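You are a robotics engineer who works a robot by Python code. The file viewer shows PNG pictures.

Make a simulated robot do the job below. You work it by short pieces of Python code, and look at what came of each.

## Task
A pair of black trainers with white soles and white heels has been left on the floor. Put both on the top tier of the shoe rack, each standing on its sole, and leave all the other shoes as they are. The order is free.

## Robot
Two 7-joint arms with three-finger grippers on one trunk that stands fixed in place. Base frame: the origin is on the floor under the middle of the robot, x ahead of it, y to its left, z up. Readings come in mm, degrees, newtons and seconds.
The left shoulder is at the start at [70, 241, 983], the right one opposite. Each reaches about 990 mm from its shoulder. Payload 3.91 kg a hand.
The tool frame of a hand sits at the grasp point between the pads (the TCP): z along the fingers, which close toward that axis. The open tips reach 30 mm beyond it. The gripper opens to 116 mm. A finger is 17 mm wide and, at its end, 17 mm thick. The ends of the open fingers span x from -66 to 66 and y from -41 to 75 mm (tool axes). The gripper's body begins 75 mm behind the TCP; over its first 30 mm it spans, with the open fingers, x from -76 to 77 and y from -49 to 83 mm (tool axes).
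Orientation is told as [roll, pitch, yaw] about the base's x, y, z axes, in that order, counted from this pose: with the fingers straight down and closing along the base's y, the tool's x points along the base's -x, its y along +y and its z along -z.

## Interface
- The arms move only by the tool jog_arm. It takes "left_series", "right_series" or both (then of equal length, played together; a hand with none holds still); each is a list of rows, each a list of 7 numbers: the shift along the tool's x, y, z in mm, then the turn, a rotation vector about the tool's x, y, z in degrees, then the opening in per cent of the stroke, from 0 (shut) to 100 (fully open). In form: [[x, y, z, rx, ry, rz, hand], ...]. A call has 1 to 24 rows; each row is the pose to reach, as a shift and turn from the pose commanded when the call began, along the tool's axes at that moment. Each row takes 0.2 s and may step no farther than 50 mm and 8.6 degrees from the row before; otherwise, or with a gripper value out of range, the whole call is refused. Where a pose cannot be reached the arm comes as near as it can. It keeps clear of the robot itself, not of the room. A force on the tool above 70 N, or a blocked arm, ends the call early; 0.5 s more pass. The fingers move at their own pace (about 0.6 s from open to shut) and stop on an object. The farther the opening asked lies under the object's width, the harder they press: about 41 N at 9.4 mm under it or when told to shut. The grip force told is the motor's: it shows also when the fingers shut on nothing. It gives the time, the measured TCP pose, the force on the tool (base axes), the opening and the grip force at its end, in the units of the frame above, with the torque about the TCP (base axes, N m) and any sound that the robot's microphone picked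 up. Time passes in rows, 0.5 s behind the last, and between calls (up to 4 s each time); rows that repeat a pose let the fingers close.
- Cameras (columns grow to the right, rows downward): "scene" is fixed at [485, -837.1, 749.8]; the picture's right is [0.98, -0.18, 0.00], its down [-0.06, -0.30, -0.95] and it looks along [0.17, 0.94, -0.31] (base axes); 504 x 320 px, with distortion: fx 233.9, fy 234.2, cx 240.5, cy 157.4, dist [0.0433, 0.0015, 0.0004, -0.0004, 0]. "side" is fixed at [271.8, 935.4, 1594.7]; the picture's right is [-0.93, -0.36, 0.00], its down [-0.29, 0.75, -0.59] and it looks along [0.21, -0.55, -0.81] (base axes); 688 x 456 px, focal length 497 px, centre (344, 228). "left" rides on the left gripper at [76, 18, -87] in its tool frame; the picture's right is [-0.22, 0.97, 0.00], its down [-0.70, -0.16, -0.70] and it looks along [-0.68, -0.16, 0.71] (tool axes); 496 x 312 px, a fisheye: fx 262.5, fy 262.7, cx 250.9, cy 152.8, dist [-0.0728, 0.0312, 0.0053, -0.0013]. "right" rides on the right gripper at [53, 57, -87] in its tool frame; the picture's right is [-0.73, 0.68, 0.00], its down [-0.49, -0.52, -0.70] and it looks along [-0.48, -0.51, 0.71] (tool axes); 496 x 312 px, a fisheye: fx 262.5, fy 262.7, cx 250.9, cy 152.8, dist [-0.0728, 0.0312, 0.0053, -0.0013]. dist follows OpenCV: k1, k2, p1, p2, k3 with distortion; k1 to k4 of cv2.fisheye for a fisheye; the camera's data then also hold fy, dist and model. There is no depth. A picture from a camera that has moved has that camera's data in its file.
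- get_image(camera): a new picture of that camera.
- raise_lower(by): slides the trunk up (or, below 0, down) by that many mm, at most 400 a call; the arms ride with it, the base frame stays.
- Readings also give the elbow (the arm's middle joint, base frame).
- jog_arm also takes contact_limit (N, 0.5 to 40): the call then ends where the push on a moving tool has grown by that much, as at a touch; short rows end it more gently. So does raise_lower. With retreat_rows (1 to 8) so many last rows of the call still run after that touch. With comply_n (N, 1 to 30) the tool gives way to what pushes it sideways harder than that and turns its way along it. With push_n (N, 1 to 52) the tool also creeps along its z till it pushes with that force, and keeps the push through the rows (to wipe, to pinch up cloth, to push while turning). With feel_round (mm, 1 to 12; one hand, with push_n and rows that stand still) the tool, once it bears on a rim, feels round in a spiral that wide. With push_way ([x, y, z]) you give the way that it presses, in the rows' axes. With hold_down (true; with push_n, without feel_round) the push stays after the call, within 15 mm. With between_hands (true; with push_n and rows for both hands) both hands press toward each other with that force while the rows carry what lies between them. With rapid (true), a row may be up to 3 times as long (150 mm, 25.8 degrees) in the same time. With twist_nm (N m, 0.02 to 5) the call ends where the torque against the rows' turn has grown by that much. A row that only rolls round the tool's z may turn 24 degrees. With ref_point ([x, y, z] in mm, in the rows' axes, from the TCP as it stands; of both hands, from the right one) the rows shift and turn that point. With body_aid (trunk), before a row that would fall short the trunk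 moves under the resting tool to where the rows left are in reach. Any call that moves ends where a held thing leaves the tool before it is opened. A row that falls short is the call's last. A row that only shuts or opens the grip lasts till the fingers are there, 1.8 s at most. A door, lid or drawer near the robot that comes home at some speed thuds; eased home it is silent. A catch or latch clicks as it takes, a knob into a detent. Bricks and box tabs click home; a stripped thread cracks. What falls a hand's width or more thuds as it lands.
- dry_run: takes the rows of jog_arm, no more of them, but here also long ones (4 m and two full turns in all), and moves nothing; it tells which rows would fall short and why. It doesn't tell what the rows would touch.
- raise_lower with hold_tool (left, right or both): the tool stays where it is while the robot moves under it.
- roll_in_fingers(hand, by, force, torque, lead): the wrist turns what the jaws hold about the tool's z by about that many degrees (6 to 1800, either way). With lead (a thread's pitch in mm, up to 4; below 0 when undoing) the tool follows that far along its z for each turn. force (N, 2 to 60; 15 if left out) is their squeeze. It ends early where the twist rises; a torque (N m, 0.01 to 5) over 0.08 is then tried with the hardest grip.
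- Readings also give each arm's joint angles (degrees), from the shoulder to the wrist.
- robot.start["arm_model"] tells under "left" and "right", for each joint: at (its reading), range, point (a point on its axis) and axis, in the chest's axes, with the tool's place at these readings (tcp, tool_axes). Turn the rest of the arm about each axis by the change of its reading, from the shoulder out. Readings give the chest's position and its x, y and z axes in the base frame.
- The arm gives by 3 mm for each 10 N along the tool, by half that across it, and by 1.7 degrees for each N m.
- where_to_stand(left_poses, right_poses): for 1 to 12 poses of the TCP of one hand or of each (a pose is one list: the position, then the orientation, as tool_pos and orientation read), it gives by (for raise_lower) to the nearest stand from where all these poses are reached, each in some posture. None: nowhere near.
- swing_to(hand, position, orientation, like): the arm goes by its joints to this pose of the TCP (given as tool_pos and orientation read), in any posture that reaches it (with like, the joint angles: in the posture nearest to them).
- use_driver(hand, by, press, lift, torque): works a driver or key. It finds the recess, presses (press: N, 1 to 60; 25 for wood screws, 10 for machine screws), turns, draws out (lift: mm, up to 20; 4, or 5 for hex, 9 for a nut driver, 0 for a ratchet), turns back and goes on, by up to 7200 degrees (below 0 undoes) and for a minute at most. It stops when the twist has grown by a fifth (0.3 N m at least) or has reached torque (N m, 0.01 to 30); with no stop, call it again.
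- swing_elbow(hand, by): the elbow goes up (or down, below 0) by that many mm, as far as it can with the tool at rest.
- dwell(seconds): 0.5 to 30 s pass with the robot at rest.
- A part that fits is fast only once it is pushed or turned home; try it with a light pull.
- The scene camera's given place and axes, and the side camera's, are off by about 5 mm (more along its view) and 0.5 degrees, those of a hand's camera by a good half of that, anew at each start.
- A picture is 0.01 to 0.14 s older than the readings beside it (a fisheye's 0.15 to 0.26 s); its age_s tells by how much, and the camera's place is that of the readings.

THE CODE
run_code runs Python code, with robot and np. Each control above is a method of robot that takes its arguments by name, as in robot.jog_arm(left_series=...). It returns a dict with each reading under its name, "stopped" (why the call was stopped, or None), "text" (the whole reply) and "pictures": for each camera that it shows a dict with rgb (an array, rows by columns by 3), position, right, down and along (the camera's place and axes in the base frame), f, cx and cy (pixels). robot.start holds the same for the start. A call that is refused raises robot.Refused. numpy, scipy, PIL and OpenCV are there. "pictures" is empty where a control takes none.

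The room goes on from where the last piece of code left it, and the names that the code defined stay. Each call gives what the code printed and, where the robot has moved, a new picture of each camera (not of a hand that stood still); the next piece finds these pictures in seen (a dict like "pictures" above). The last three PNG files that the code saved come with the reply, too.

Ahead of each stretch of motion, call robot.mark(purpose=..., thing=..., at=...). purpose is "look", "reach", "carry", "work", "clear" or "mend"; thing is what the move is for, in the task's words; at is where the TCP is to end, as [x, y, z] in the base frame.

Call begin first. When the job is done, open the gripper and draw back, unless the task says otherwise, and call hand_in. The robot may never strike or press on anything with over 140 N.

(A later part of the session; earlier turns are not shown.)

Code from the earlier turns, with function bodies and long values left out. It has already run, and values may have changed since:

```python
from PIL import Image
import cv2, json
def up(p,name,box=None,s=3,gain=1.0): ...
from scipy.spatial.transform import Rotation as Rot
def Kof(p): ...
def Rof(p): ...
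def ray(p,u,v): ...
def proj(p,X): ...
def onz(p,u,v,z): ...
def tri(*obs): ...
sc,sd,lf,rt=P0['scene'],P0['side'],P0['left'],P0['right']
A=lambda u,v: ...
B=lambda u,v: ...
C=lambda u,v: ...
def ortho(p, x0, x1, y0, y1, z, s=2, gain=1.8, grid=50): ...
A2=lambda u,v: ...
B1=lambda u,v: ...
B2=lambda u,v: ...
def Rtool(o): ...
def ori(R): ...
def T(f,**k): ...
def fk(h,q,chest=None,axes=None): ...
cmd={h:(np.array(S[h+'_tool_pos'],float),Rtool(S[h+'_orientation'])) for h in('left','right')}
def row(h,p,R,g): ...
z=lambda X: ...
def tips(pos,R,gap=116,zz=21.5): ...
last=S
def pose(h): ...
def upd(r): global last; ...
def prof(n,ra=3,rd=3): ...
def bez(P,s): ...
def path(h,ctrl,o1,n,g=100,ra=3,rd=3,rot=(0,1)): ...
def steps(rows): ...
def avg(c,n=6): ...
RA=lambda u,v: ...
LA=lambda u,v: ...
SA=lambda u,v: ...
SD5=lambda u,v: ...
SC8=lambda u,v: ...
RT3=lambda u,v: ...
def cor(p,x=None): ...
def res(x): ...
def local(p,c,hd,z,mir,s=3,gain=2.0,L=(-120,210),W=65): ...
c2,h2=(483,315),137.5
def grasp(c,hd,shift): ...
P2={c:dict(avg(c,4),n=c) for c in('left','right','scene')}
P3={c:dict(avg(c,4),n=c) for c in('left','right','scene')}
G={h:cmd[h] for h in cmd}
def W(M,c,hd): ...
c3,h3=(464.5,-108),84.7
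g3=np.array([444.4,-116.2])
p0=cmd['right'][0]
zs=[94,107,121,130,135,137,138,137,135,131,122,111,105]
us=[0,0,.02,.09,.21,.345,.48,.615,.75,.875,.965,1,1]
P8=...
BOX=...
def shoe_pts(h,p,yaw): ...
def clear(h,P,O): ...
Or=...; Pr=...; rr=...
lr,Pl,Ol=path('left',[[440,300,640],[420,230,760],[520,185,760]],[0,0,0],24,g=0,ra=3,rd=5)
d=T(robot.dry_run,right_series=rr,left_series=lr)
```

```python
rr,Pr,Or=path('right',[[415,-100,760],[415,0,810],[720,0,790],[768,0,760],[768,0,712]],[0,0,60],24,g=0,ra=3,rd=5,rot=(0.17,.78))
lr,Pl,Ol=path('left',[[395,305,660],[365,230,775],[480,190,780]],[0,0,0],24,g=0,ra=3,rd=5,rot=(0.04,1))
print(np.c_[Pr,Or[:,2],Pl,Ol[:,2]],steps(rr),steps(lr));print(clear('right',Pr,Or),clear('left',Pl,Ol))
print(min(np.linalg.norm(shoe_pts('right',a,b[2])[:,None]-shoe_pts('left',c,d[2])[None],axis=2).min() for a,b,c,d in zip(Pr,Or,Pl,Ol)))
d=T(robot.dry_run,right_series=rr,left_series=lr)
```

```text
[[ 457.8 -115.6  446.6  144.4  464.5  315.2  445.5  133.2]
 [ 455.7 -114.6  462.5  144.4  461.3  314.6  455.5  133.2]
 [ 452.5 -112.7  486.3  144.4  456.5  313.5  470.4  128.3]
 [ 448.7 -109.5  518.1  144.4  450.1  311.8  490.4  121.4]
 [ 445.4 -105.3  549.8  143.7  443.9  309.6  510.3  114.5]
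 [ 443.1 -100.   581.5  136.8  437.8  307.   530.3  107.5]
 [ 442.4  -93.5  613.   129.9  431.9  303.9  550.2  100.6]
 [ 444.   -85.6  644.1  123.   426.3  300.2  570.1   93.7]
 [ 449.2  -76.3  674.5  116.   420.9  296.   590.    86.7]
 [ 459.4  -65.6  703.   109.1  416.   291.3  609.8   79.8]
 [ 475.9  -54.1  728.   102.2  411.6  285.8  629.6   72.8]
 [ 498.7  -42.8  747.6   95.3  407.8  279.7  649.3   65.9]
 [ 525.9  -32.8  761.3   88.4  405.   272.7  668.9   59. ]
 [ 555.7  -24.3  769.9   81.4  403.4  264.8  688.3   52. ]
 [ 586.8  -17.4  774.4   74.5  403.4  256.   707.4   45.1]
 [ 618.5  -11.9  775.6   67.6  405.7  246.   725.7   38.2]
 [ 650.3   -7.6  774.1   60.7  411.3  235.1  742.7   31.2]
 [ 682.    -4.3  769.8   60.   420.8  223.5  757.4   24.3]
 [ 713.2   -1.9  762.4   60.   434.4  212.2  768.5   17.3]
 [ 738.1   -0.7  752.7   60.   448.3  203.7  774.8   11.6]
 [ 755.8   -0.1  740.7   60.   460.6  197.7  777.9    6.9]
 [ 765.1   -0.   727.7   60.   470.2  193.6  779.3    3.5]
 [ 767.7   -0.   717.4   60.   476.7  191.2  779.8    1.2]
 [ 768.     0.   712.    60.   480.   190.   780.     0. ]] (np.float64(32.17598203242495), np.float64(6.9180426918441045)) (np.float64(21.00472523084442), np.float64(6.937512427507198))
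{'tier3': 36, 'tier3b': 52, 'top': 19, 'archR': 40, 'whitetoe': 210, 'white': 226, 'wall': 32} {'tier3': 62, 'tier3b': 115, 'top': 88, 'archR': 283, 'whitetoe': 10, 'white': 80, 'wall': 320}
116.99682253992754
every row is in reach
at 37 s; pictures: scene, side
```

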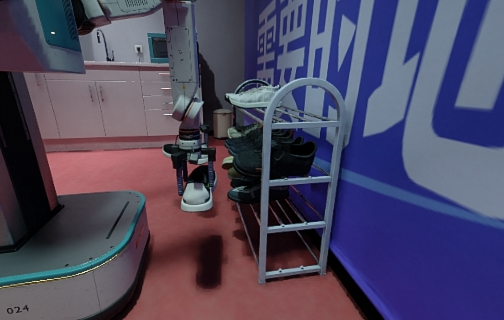

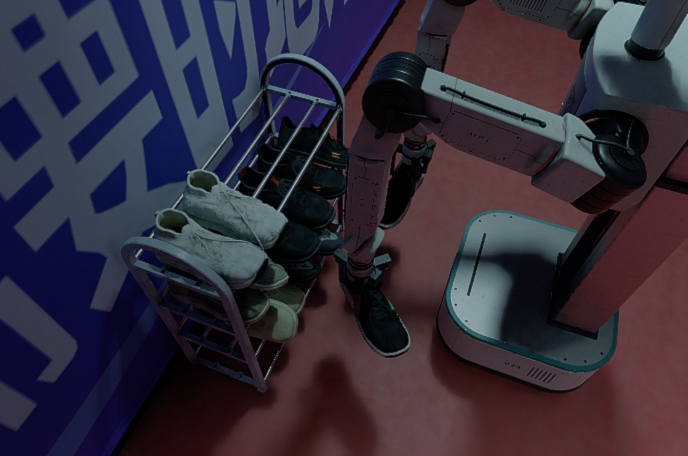

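```python
lr,Pl,Ol=path('left',[[420,300,620],[400,240,740],[425,205,770]],[0,0,45],24,g=0,ra=3,rd=5)
cl=clear('left',Pl,Ol);print(cl,steps(lr))
print(min(np.linalg.norm(shoe_pts('right',a,b[2])[:,None]-shoe_pts('left',c,d[2])[None],axis=2).min() for a,b,c,d in zip(Pr,Or,Pl,Ol)))
d=T(robot.dry_run,right_series=rr,left_series=lr)
if 'every row is in reach' in d['text'] and min(cl.values())>35:
    robot.mark(purpose='carry',thing='pair of black trainers',at=[768,0,692])
    upd(robot.jog_arm(right_series=rr,left_series=lr))
    P9={c:dict(avg(c,4),n=c) for c in ('right','left','scene','side')}
    up(P9['scene'],'a.png',(200,20,380,170),6,1.6)
    up(P9['side'],'b.png',(160,0,400,260),4,1.8)
```

```text
{'tier3': 62, 'tier3b': 124, 'top': 147, 'archR': 379, 'whitetoe': 63, 'white': 163, 'wall': 433} (np.float64(17.988962607709162), np.float64(4.410013520151379))
114.80028417443269
every row is in reach
t: 42.9
left_tool_pos: [423.4, 204.8, 768.0]
left_orientation: [-0.1, 0.1, 45.3]
left_contact_force: [-0.2, 0.1, -3.9]
left_torque: [-0.16, 0.06, 0.02]
left_finger_gap: 103.1
left_finger_force: 40.0
left_joint angles: [166.3, -12.1, 2.1, 134.7, 31.2, -37.7, 41.6]
left_elbow: [188.7, 160.3, 1308.5]
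right_tool_pos: [767.2, 0.4, 714.1]
right_orientation: [0.1, 0.1, 60.1]
right_contact_force: [-0.2, 0.2, -4.4]
right_torque: [0.05, 0.17, 0.02]
right_finger_gap: 104.6
right_finger_force: 39.2
right_joint angles: [109.0, -12.1, 22.0, 41.2, 5.3, -81.7, -11.5]
right_elbow: [419.7, -151.1, 1052.4]
left joints allow a turn about the tool's z of: [310.0, -20.0]
right joints allow a turn about the tool's z of: [180.0, -180.0]
trunk travel left (down, up): [-501.0, 339.0]
chest position: [4.8, 1.3, 964.3]
chest axes: [[1.0, 0.0, -0.0047], [0.0, 1.0, -0.0006], [0.0047, 0.0006, 1.0]]
at 43 s; pictures: scene, right, left, side, a.png, b.png
```

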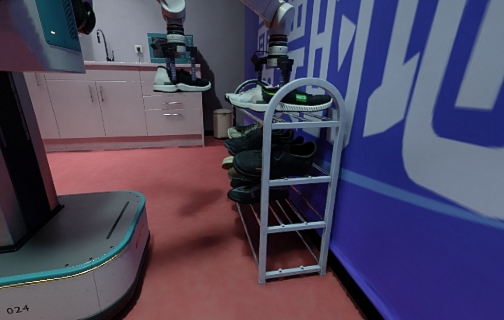

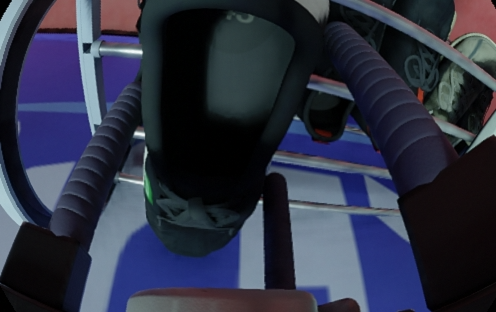

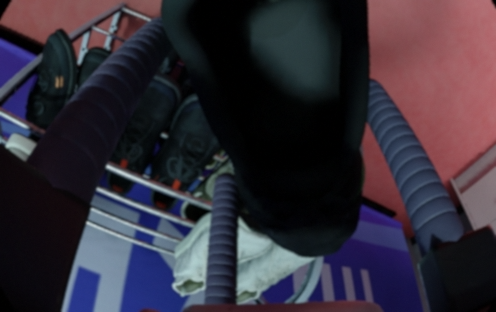

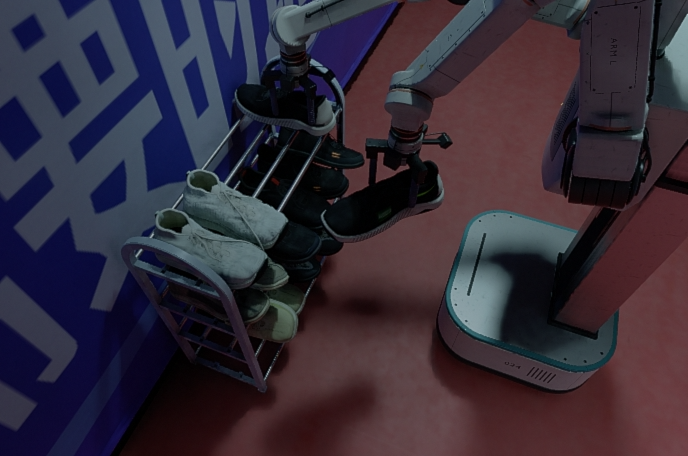

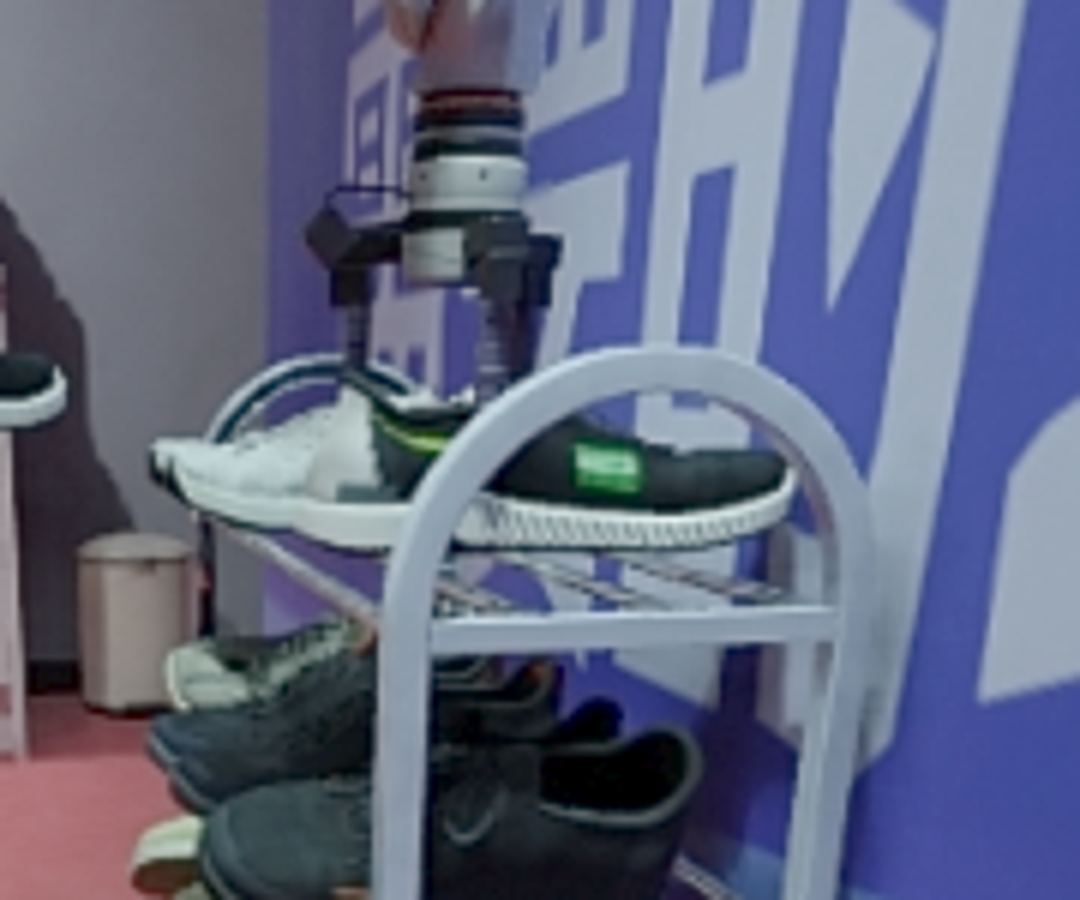

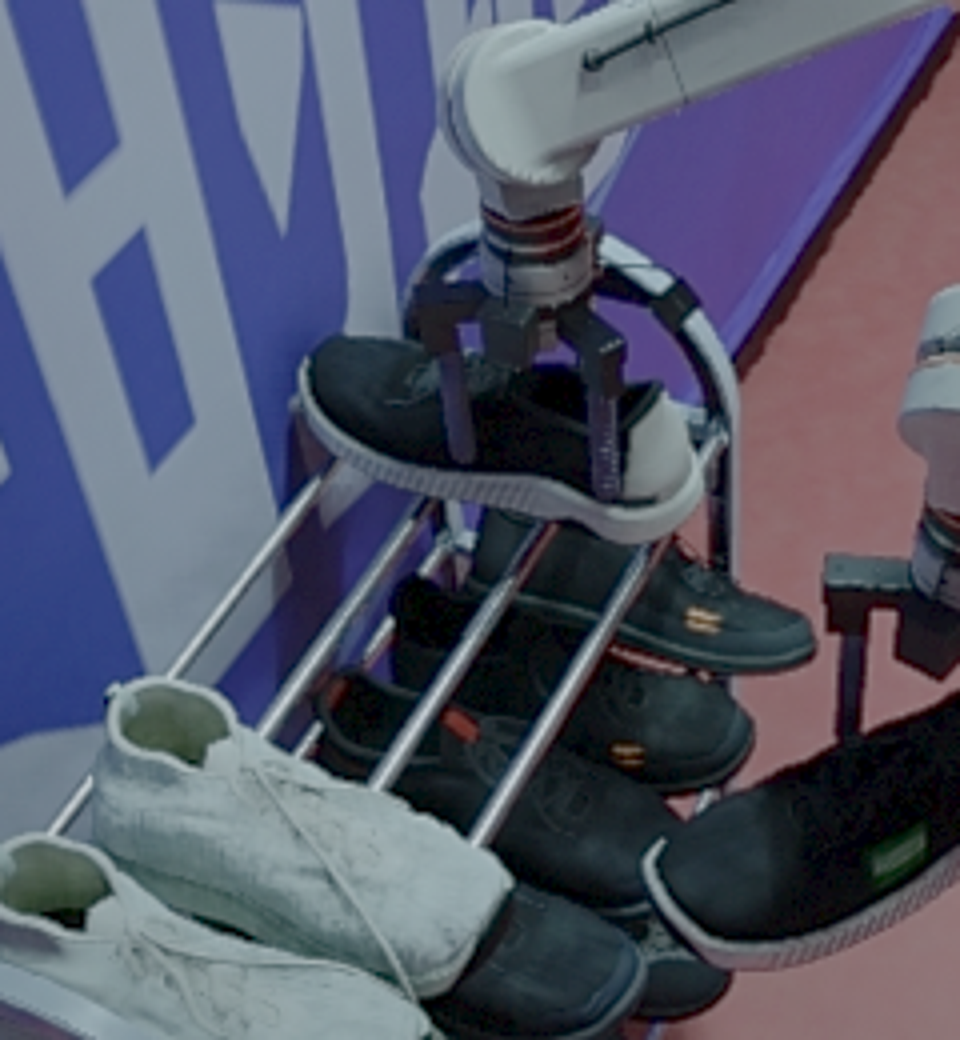

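```python
a=cv2.cvtColor(P8['left']['rgb'],cv2.COLOR_RGB2GRAY);e=cv2.Canny(cv2.resize((255*(a/255.)**.5).astype(np.uint8),None,fx=3,fy=3,interpolation=cv2.INTER_CUBIC),10,25)
b=cv2.resize((255*(P9['left']['rgb']/255.)**.45).astype(np.uint8),None,fx=3,fy=3,interpolation=cv2.INTER_CUBIC);b[e>0]=(255,255,0)
Image.fromarray(b).save('a.png')
```

```text
at 43 s; pictures: a.png
```

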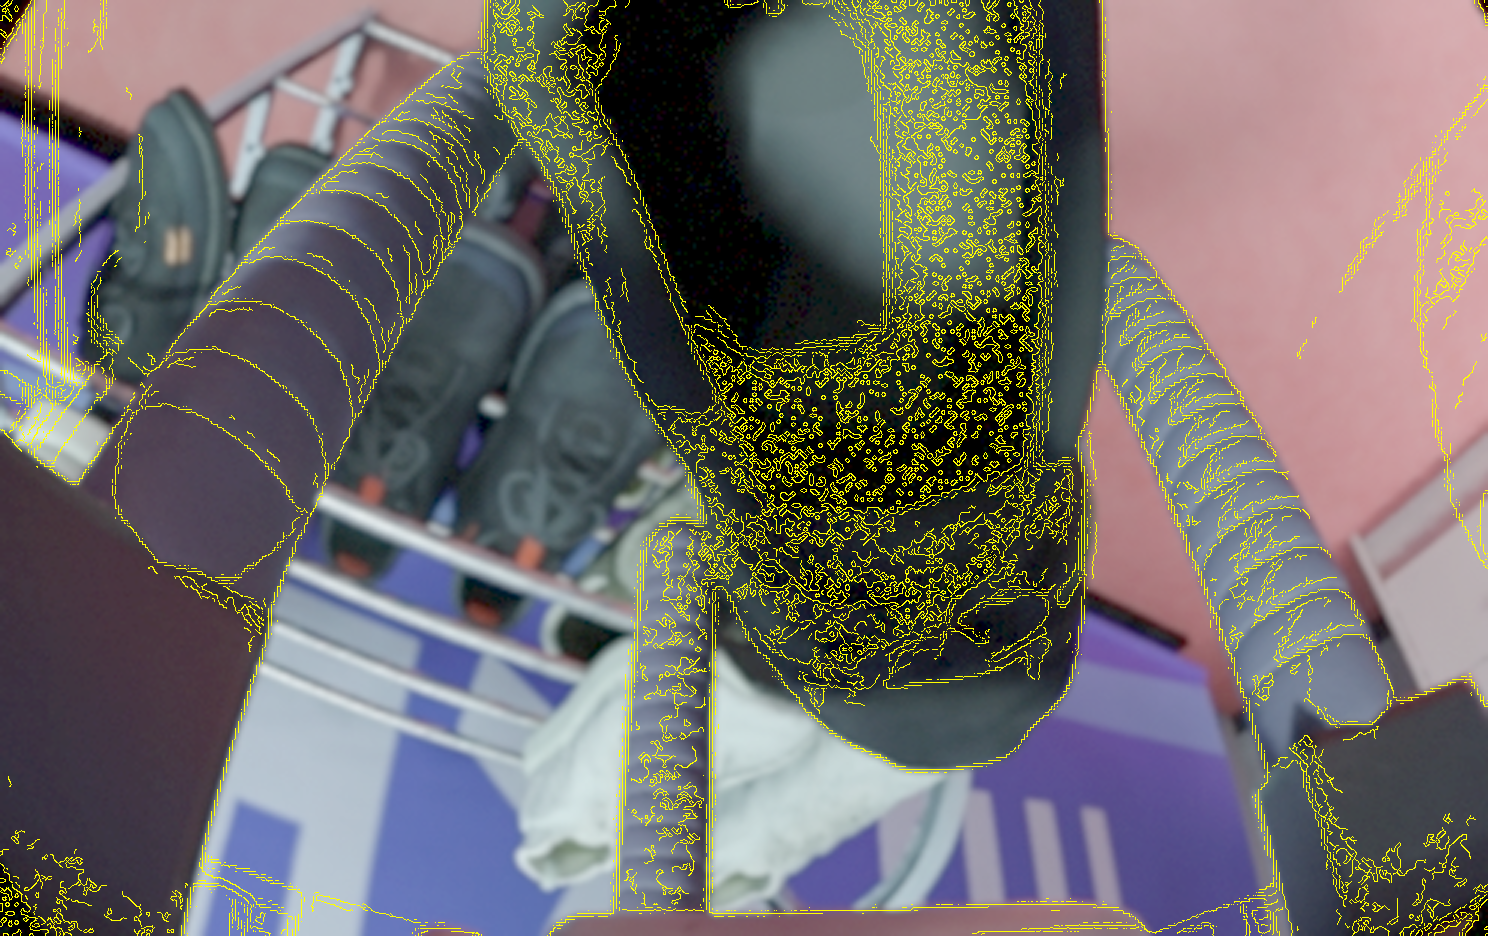

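```python
rr,Pr,_=path('right',[[768,0,682]],[0,0,60],10,g=0,ra=1,rd=1)
upd(robot.jog_arm(right_series=rr,contact_limit=5))
if last['stopped'] and cmd['right'][0][2]<698:
    robot.mark(purpose='clear',thing='black trainer',at=[560,-170,850])
    upd(robot.jog_arm(right_series=[[0,0,0,0,0,0,100]]))
PA={c:dict(avg(c,4),n=c) for c in ('right','scene','side')}
up(PA['scene'],'a.png',(200,20,380,170),6,1.6)
up(PA['side'],'b.png',(160,0,400,260),4,1.8)
```

```text
t: 45.3
left_tool_pos: [423.4, 204.9, 767.9]
left_orientation: [-0.1, 0.1, 45.3]
left_contact_force: [0.3, 0.0, -3.5]
left_torque: [-0.16, 0.06, -0.02]
left_finger_gap: 103.1
left_finger_force: 39.3
left_joint angles: [166.3, -12.1, 2.1, 134.7, 31.2, -37.7, 41.6]
left_elbow: [188.7, 160.3, 1308.5]
right_tool_pos: [767.3, -0.9, 689.1]
right_orientation: [-0.4, -0.1, 59.9]
right_contact_force: [1.7, 0.9, -1.5]
right_torque: [0.02, 0.26, 0.0]
right_finger_gap: 104.6
right_finger_force: 39.5
right_joint angles: [107.1, -12.4, 21.0, 41.2, 4.2, -78.9, -12.3]
right_elbow: [418.2, -150.0, 1039.6]
right joints allow a turn about the tool's z of: [190.0, -170.0]
trunk travel left (down, up): [-502.0, 338.0]
chest position: [4.8, 1.4, 964.3]
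chest axes: [[1.0, 0.0, -0.0046], [0.0, 1.0, -0.0007], [0.0046, 0.0007, 1.0]]
stopped in row 10 (right hand): the force on the tool changed by as much as was asked; the commanded pose now lies on the row's line, as far along as the tool got
t: 46.1
left_tool_pos: [423.3, 204.7, 768.0]
left_orientation: [-0.1, 0.1, 45.3]
left_contact_force: [-0.1, -0.2, -2.5]
left_mean force: [0.18, -0.31, -3.18]
left_torque: [-0.14, 0.05, 0.0]
left_finger_gap: 103.1
left_finger_force: 39.8
left_joint angles: [166.3, -12.1, 2.1, 134.7, 31.2, -37.7, 41.6]
left_elbow: [188.7, 160.3, 1308.5]
right_tool_pos: [769.6, -0.9, 688.1]
right_orientation: [-0.3, 0.0, 59.9]
right_contact_force: [0.9, 0.6, 0.4]
right_mean force: [-0.23, 0.51, -0.34]
right_torque: [0.03, 0.02, 0.04]
right_finger_gap: 116.2
right_finger_force: 0.1
right_joint angles: [106.6, -12.5, 21.0, 40.3, 4.3, -79.6, -12.3]
right_elbow: [418.9, -149.6, 1041.6]
right joints allow a turn about the tool's z of: [190.0, -170.0]
trunk travel left (down, up): [-502.0, 338.0]
chest position: [4.5, 1.3, 964.4]
chest axes: [[1.0, -0.0001, -0.0044], [0.0001, 1.0, -0.0006], [0.0044, 0.0006, 1.0]]
at 46 s; pictures: scene, right, side, a.png, b.png
```

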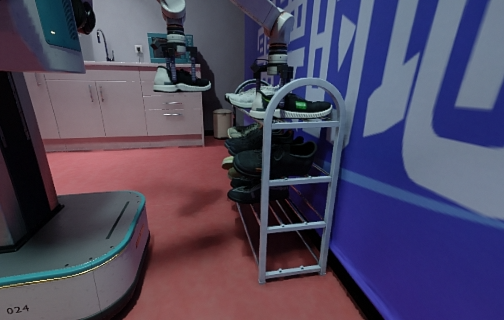

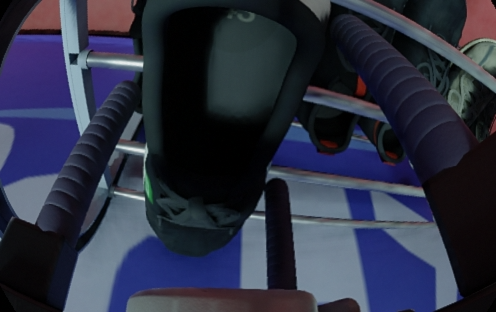

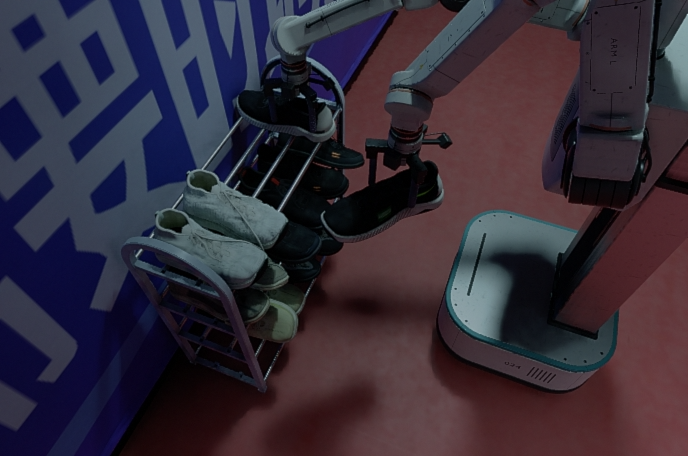

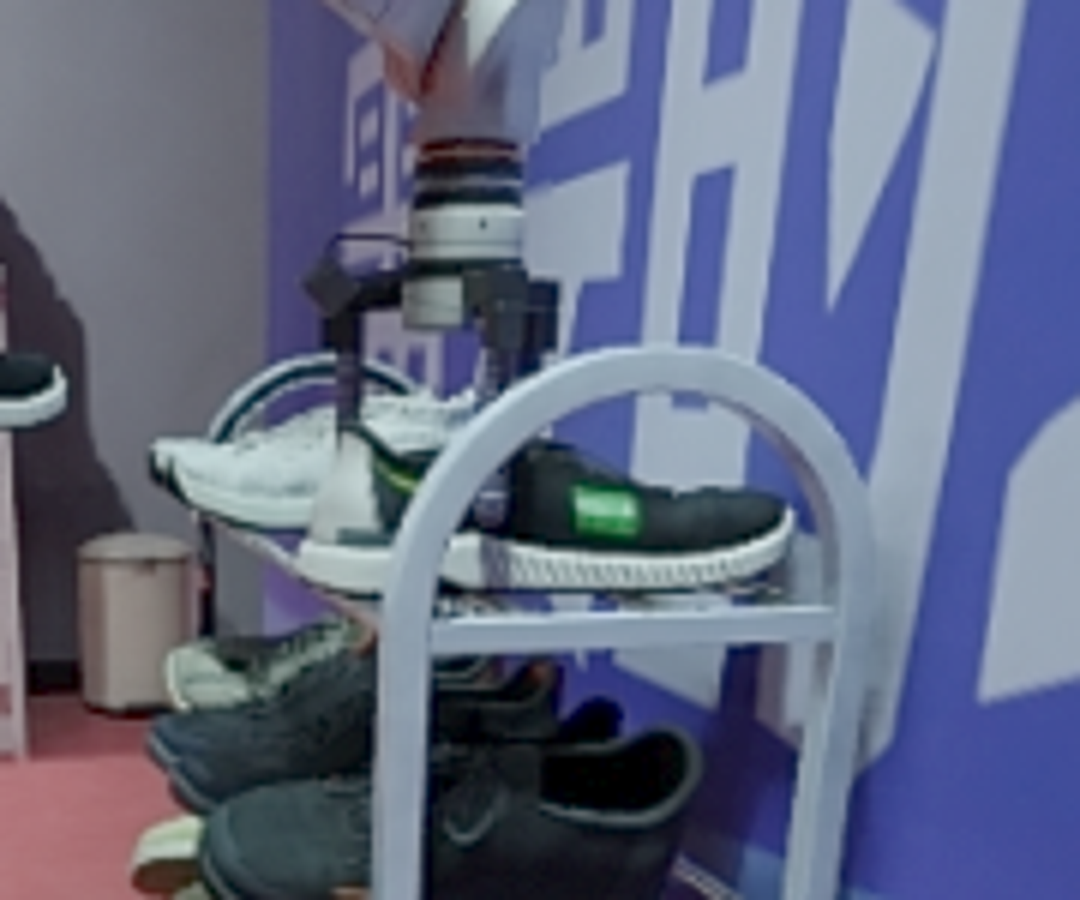

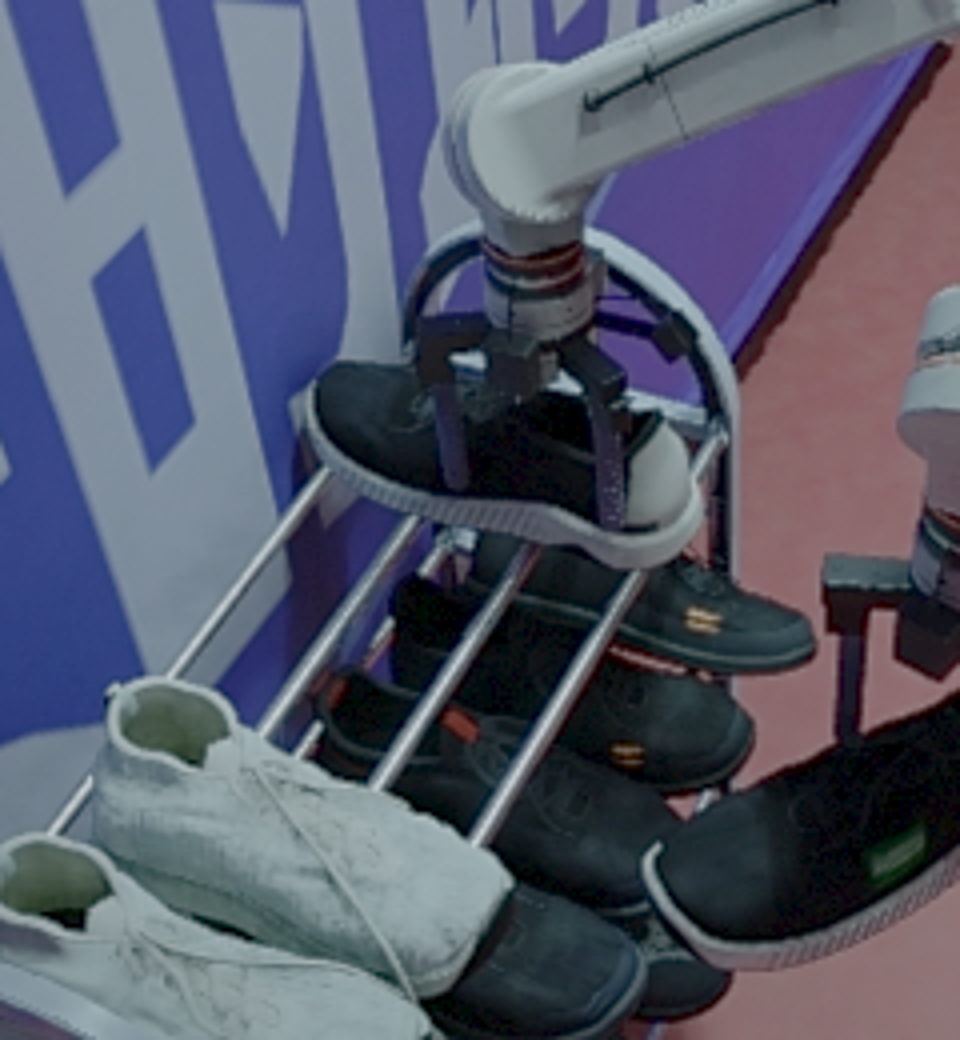

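```python
BOX['shoe1']=([668,-75,620],[970,36,715])
rr,Pr,Or=path('right',[[770,-1,810],[765,-1,860],[660,-40,850],[560,-180,850]],[0,0,60],20,g=100,ra=2,rd=4)
lr,Pl,Ol=path('left',[[445,115,785],[520,104,785],[740,104,775],[772,104,755],[772,104,708]],[0,0,0],20,g=0,ra=3,rd=5,rot=(0,.42))
cl=clear('left',Pl,Ol);print(np.c_[Pr,Pl,Ol[:,2],np.linalg.norm((Pr-Pl)[:,:2],axis=1)],cl,steps(lr),steps(rr))
d=T(robot.dry_run,right_series=rr,left_series=lr)
if 'every row is in reach' in d['text'] and cl['whitetoe']>30 and cl['shoe1']>20 and steps(lr)[1]<8.5:
    robot.mark(purpose='carry',thing='second black trainer',at=[772,104,688])
    upd(robot.jog_arm(right_series=rr,left_series=lr))
    PB={c:dict(avg(c,4),n=c) for c in ('left','scene','side')}
    up(PB['scene'],'a.png',(200,20,380,170),6,1.6)
    up(PB['side'],'b.png',(160,0,400,260),4,1.8)
```

```text
[[ 769.6   -0.9  695.9  424.9  198.5  769.2   43.6  398.2]
 [ 769.6   -0.9  711.4  429.2  186.4  771.4   40.2  388.5]
 [ 769.    -1.1  734.7  438.4  169.5  774.4   35.2  372. ]
 [ 767.3   -1.7  757.9  456.2  150.9  777.5   28.4  346.5]
 [ 763.6   -3.2  780.9  478.4  137.5  779.1   21.7  318. ]
 [ 756.2   -6.5  802.7  502.7  128.1  779.8   15.   287. ]
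 [ 743.7  -12.8  821.2  527.8  121.4  779.6    8.2  254.1]
 [ 726.9  -22.3  834.   553.4  116.5  778.8    1.5  222.2]
 [ 708.3  -34.1  841.7  579.2  112.9  777.5    0.   195.7]
 [ 689.6  -47.2  846.1  605.   110.2  775.7    0.   178.8]
 [ 671.3  -61.4  848.5  630.8  108.2  773.3    0.   174.3]
 [ 653.5  -76.4  849.7  656.6  106.7  770.2    0.   183.1]
 [ 636.2  -92.1  850.3  682.4  105.6  766.2    0.   203. ]
 [ 619.7 -108.5  850.4  707.8  104.8  761.     0.   230.8]
 [ 603.7 -125.5  850.4  732.8  104.3  753.6    0.   263.6]
 [ 588.5 -143.1  850.2  752.3  104.1  744.2    0.   296.6]
 [ 576.8 -157.6  850.1  765.1  104.   732.6    0.   322.4]
 [ 568.3 -168.7  850.   770.6  104.   720.9    0.   339.6]
 [ 562.7 -176.2  850.   771.9  104.   712.3    0.   349.7]
 [ 560.  -180.   850.   772.   104.   708.     0.   354.4]] {'tier3': 93, 'tier3b': 48, 'top': 15, 'archR': 186, 'whitetoe': 22, 'white': 88, 'wall': 28, 'shoe1': 30} (np.float64(26.03991748757244), np.float64(6.741122484460079)) (np.float64(23.3064667046723), np.float64(0.018601633287763864))
every row is in reach
at 46 s; pictures: scene, side
```

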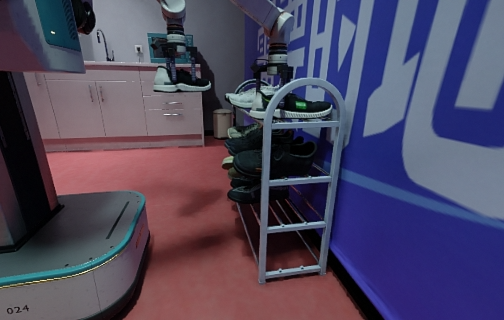

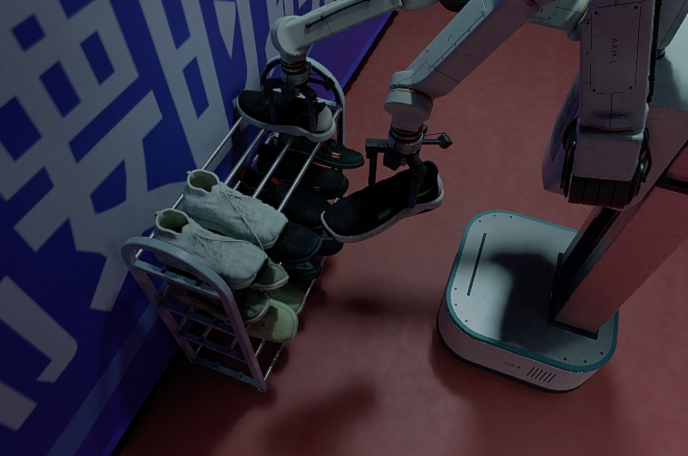

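```python
rr,Pr,Or=path('right',[[770,-1,810],[765,-1,870],[670,-90,860],[560,-190,850]],[0,0,60],17,g=100,ra=2,rd=4)
rr=rr+[rr[-1]]*4;Pr=np.vstack([Pr]+[Pr[-1]]*4)
lr,Pl,Ol=path('left',[[420,105,795],[500,104,790],[740,104,775],[772,104,755],[772,104,708]],[0,0,0],21,g=0,ra=3,rd=5,rot=(0,.42))
cl=clear('left',Pl,Ol);print(np.c_[Pr,Pl,Ol[:,2],np.linalg.norm((Pr-Pl)[:,:2],axis=1)],cl,steps(lr),steps(rr))
d=T(robot.dry_run,right_series=rr,left_series=lr)
if 'every row is in reach' in d['text'] and cl['whitetoe']>30 and cl['shoe1']>20 and steps(lr)[1]<8.5:
    robot.mark(purpose='carry',thing='second black trainer',at=[772,104,688])
    upd(robot.jog_arm(right_series=rr,left_series=lr))
    PB={c:dict(avg(c,4),n=c) for c in ('left','scene','side')}
    up(PB['scene'],'a.png',(200,20,380,170),6,1.6)
    up(PB['side'],'b.png',(160,0,400,260),4,1.8)
```

```text
[[ 769.6   -0.9  697.7  423.2  198.6  769.6   43.7  399.7]
 [ 769.5   -1.   716.9  424.   186.4  772.9   40.5  393.1]
 [ 768.5   -1.7  745.6  428.4  168.6  777.4   35.8  380.4]
 [ 765.7   -4.   774.2  442.1  148.1  781.9   29.4  357.5]
 [ 759.    -9.5  801.6  462.7  133.9  784.3   23.1  329.2]
 [ 746.5  -20.3  824.9  486.2  124.7  785.    16.7  298. ]
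 [ 728.7  -36.2  840.7  510.7  118.5  784.7   10.4  267.3]
 [ 708.4  -54.5  849.5  535.6  114.2  783.6    4.1  241.5]
 [ 687.3  -73.7  854.   560.6  111.2  782.     0.   224.1]
 [ 666.1  -93.   855.7  585.7  109.   780.     0.   217.4]
 [ 644.9 -112.5  855.9  610.8  107.3  777.4    0.   222.4]
 [ 623.7 -131.9  855.1  635.8  106.1  774.4    0.   238.3]
 [ 602.4 -151.3  853.7  660.8  105.3  770.7    0.   263.1]
 [ 585.5 -166.8  852.3  685.7  104.7  766.2    0.   289.4]
 [ 572.7 -178.4  851.2  710.3  104.3  760.5    0.   314.4]
 [ 564.2 -186.1  850.4  734.3  104.1  752.7    0.   336.4]
 [ 560.  -190.   850.   753.1  104.   743.3    0.   351.8]
 [ 560.  -190.   850.   765.4  104.   731.9    0.   358.7]
 [ 560.  -190.   850.   770.7  104.   720.5    0.   361.7]
 [ 560.  -190.   850.   771.9  104.   712.2    0.   362.4]
 [ 560.  -190.   850.   772.   104.   708.     0.   362.5]] {'tier3': 93, 'tier3b': 48, 'top': 15, 'archR': 186, 'whitetoe': 34, 'white': 97, 'wall': 28, 'shoe1': 30} (np.float64(25.26858024240931), np.float64(6.344586299369431)) (np.float64(28.784145358680824), np.float64(0.022587697559475386))
every row is in reach
t: 51.3
left_tool_pos: [772.0, 102.4, 707.8]
left_orientation: [0.1, 0.0, 0.1]
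left_contact_force: [0.3, 0.0, -4.1]
left_torque: [-0.01, 0.17, 0.01]
left_finger_gap: 103.1
left_finger_force: 40.1
left_joint angles: [114.5, -8.1, 8.7, 51.7, 15.3, -73.7, 34.0]
left_elbow: [418.9, 186.9, 1087.5]
right_tool_pos: [558.5, -190.1, 851.5]
right_orientation: [0.0, -0.1, 60.0]
right_contact_force: [-0.1, -0.1, 0.0]
right_torque: [0.0, 0.0, 0.03]
right_finger_gap: 116.2
right_finger_force: 0.0
right_joint angles: [156.6, 12.2, 15.8, 108.1, -4.7, -62.5, -19.8]
right_elbow: [239.0, -311.5, 1286.2]
left joints allow a turn about the tool's z of: [230.0, -150.0]
right joints allow a turn about the tool's z of: [130.0, -240.0]
trunk travel left (down, up): [-502.0, 338.0]
chest position: [5.1, -0.9, 964.7]
chest axes: [[1.0, 0.0, -0.005], [0.0, 1.0, 0.0004], [0.005, -0.0004, 1.0]]
at 51 s; pictures: scene, right, left, side, a.png, b.png
```

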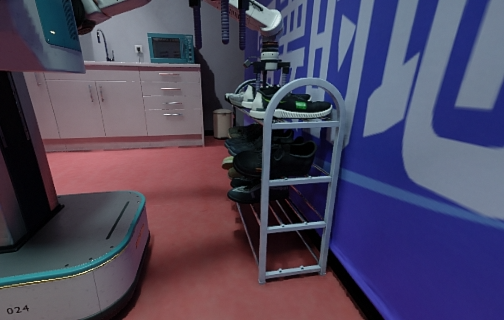

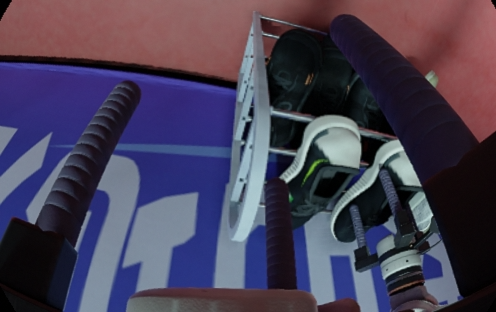

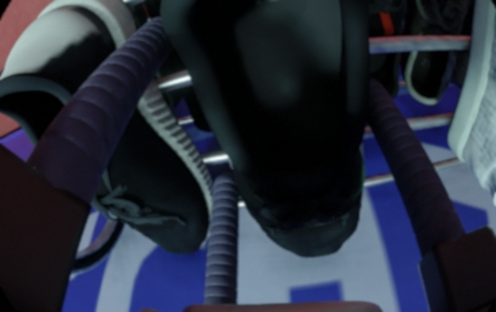

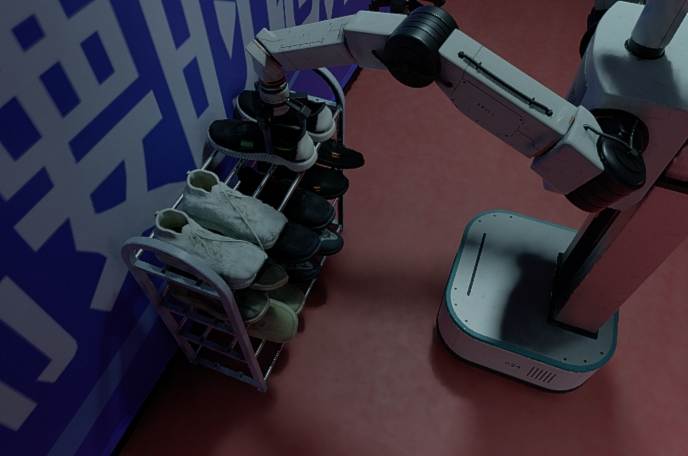

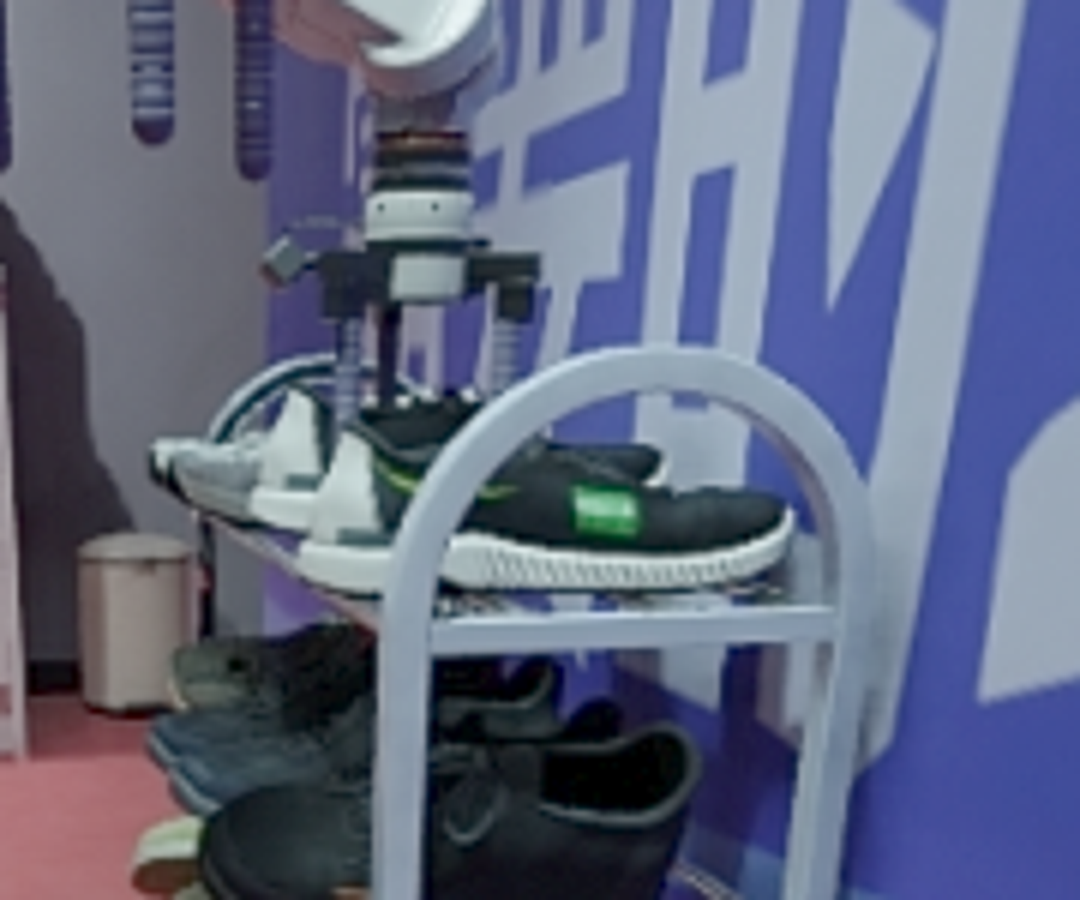

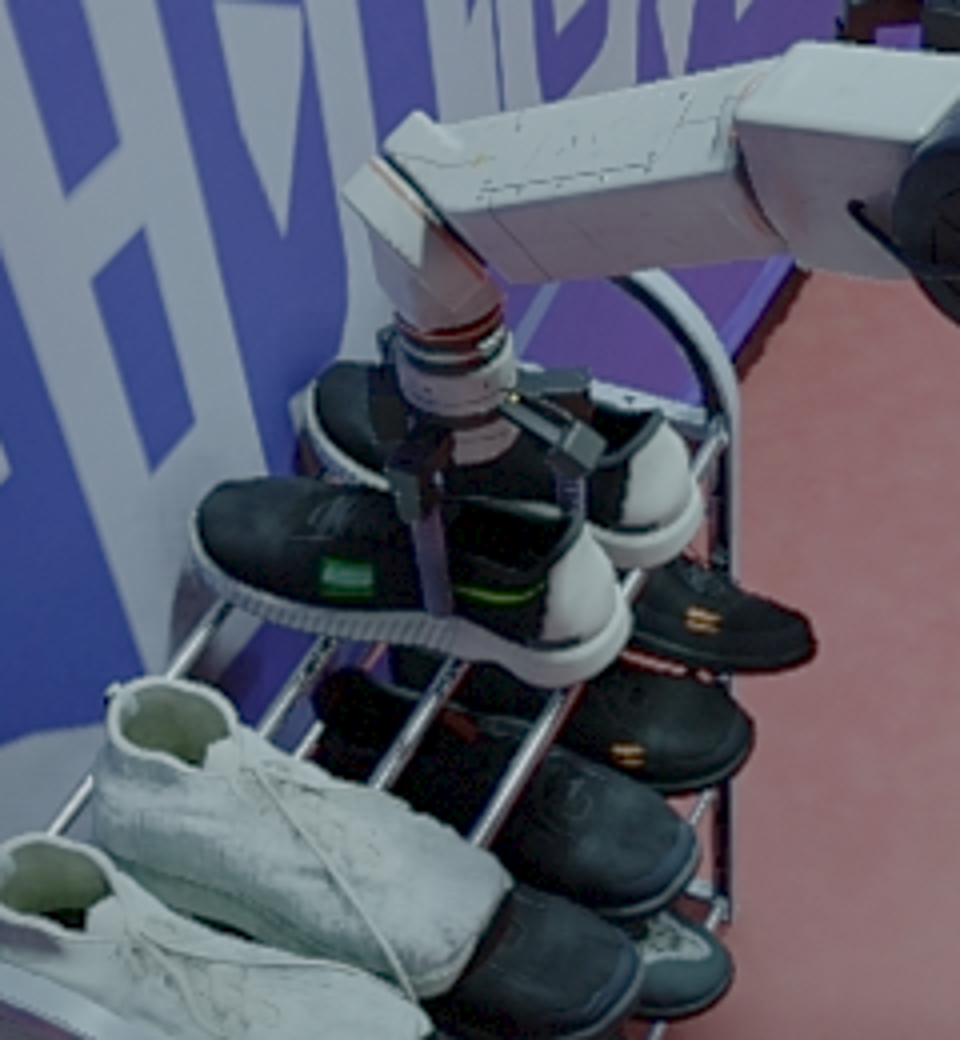

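```python
lr,Pl,_=path('left',[[772,103,681]],[0,0,0],9,g=0,ra=1,rd=1)
upd(robot.jog_arm(left_series=lr,contact_limit=5))
if last['stopped'] and cmd['left'][0][2]<696:
    robot.mark(purpose='clear',thing='second black trainer',at=[560,200,850])
    upd(robot.jog_arm(left_series=[[0,0,0,0,0,0,100]]))
    p=cmd['left'][0]
    lr,Pl,_=path('left',[[p[0],p[1],810],[p[0]-4,p[1],870],[670,140,860],[560,200,850]],[0,0,0],15,g=100,ra=2,rd=4)
    upd(robot.jog_arm(left_series=lr))
PC={c:dict(avg(c,4),n=c) for c in ('left','right','scene','side')}
up(np.hstack([sc['rgb'][60:300,200:360],PC['scene']['rgb'][60:300,200:360]]),'a.png',None,5,1.6)
up(np.hstack([sd['rgb'][40:410,110:380],PC['side']['rgb'][40:410,110:380]]),'b.png',None,3,1.8)
Image.fromarray(ortho(cor(PC['side']),600,1020,-200,600,635,1.5)).save('c.png')
```

```text
t: 53.7
left_tool_pos: [774.5, 103.4, 687.9]
left_orientation: [0.0, -0.1, 0.1]
left_contact_force: [-0.7, 0.2, -1.2]
left_torque: [-0.1, 0.06, -0.02]
left_finger_gap: 103.1
left_finger_force: 40.0
left_joint angles: [112.6, -8.3, 8.3, 51.2, 14.7, -71.8, 33.3]
left_elbow: [420.6, 182.3, 1075.5]
right_tool_pos: [558.4, -190.2, 851.7]
right_orientation: [0.0, -0.1, 60.0]
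right_contact_force: [0.3, -0.7, -0.1]
right_torque: [-0.02, -0.01, 0.0]
right_finger_gap: 116.2
right_finger_force: 0.0
right_joint angles: [156.6, 12.2, 15.8, 108.1, -4.7, -62.5, -19.8]
right_elbow: [239.0, -311.5, 1286.2]
left joints allow a turn about the tool's z of: [230.0, -150.0]
trunk travel left (down, up): [-502.0, 338.0]
chest position: [4.8, -0.9, 964.7]
chest axes: [[1.0, 0.0, -0.0047], [0.0, 1.0, 0.0005], [0.0047, -0.0005, 1.0]]
stopped in row 9 (left hand): the force on the tool changed by as much as was asked; the commanded pose now lies on the row's line, as far along as the tool got
t: 54.8
left_tool_pos: [773.7, 103.1, 688.5]
left_orientation: [0.1, -0.1, 0.1]
left_contact_force: [-0.2, 0.5, -0.5]
left_mean force: [-0.34, 0.11, -0.22]
left_torque: [0.04, 0.01, -0.03]
left_finger_gap: 115.9
left_finger_force: 0.1
left_joint angles: [112.5, -8.3, 8.3, 51.2, 14.7, -71.8, 33.3]
left_elbow: [420.3, 182.0, 1075.0]
right_tool_pos: [558.4, -190.2, 851.6]
right_orientation: [0.0, -0.1, 60.0]
right_contact_force: [0.7, -0.1, 0.1]
right_mean force: [0.02, 0.1, 0.07]
right_torque: [-0.03, -0.01, -0.02]
right_finger_gap: 116.2
right_finger_force: 0.1
right_joint angles: [156.6, 12.2, 15.8, 108.1, -4.7, -62.5, -19.8]
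right_elbow: [239.0, -311.5, 1286.2]
left joints allow a turn about the tool's z of: [230.0, -150.0]
trunk travel left (down, up): [-502.0, 338.0]
chest position: [4.8, -1.0, 964.7]
chest axes: [[1.0, 0.0, -0.0046], [0.0, 1.0, 0.0005], [0.0046, -0.0005, 1.0]]
t: 58.3
left_tool_pos: [558.5, 201.5, 848.7]
left_orientation: [0.0, -0.1, 0.1]
left_contact_force: [0.0, 0.1, -0.2]
left_torque: [0.0, 0.02, 0.02]
left_finger_gap: 115.9
left_finger_force: 0.0
left_joint angles: [158.5, 2.2, 6.9, 108.2, 9.9, -59.1, 25.3]
left_elbow: [237.0, 254.2, 1297.2]
right_tool_pos: [558.4, -189.9, 851.7]
right_orientation: [0.0, -0.1, 60.0]
right_contact_force: [-0.5, -0.2, 0.2]
right_torque: [-0.02, -0.02, 0.0]
right_finger_gap: 116.2
right_finger_force: 0.0
right_joint angles: [156.4, 12.2, 15.8, 107.9, -4.7, -62.6, -19.9]
right_elbow: [241.9, -310.3, 1286.0]
left joints allow a turn about the tool's z of: [300.0, -80.0]
trunk travel left (down, up): [-502.0, 338.0]
chest position: [4.4, -0.6, 964.8]
chest axes: [[1.0, 0.0, -0.0037], [0.0, 1.0, 0.0001], [0.0037, -0.0001, 1.0]]
at 58 s; pictures: scene, left, side, a.png, b.png, c.png
```

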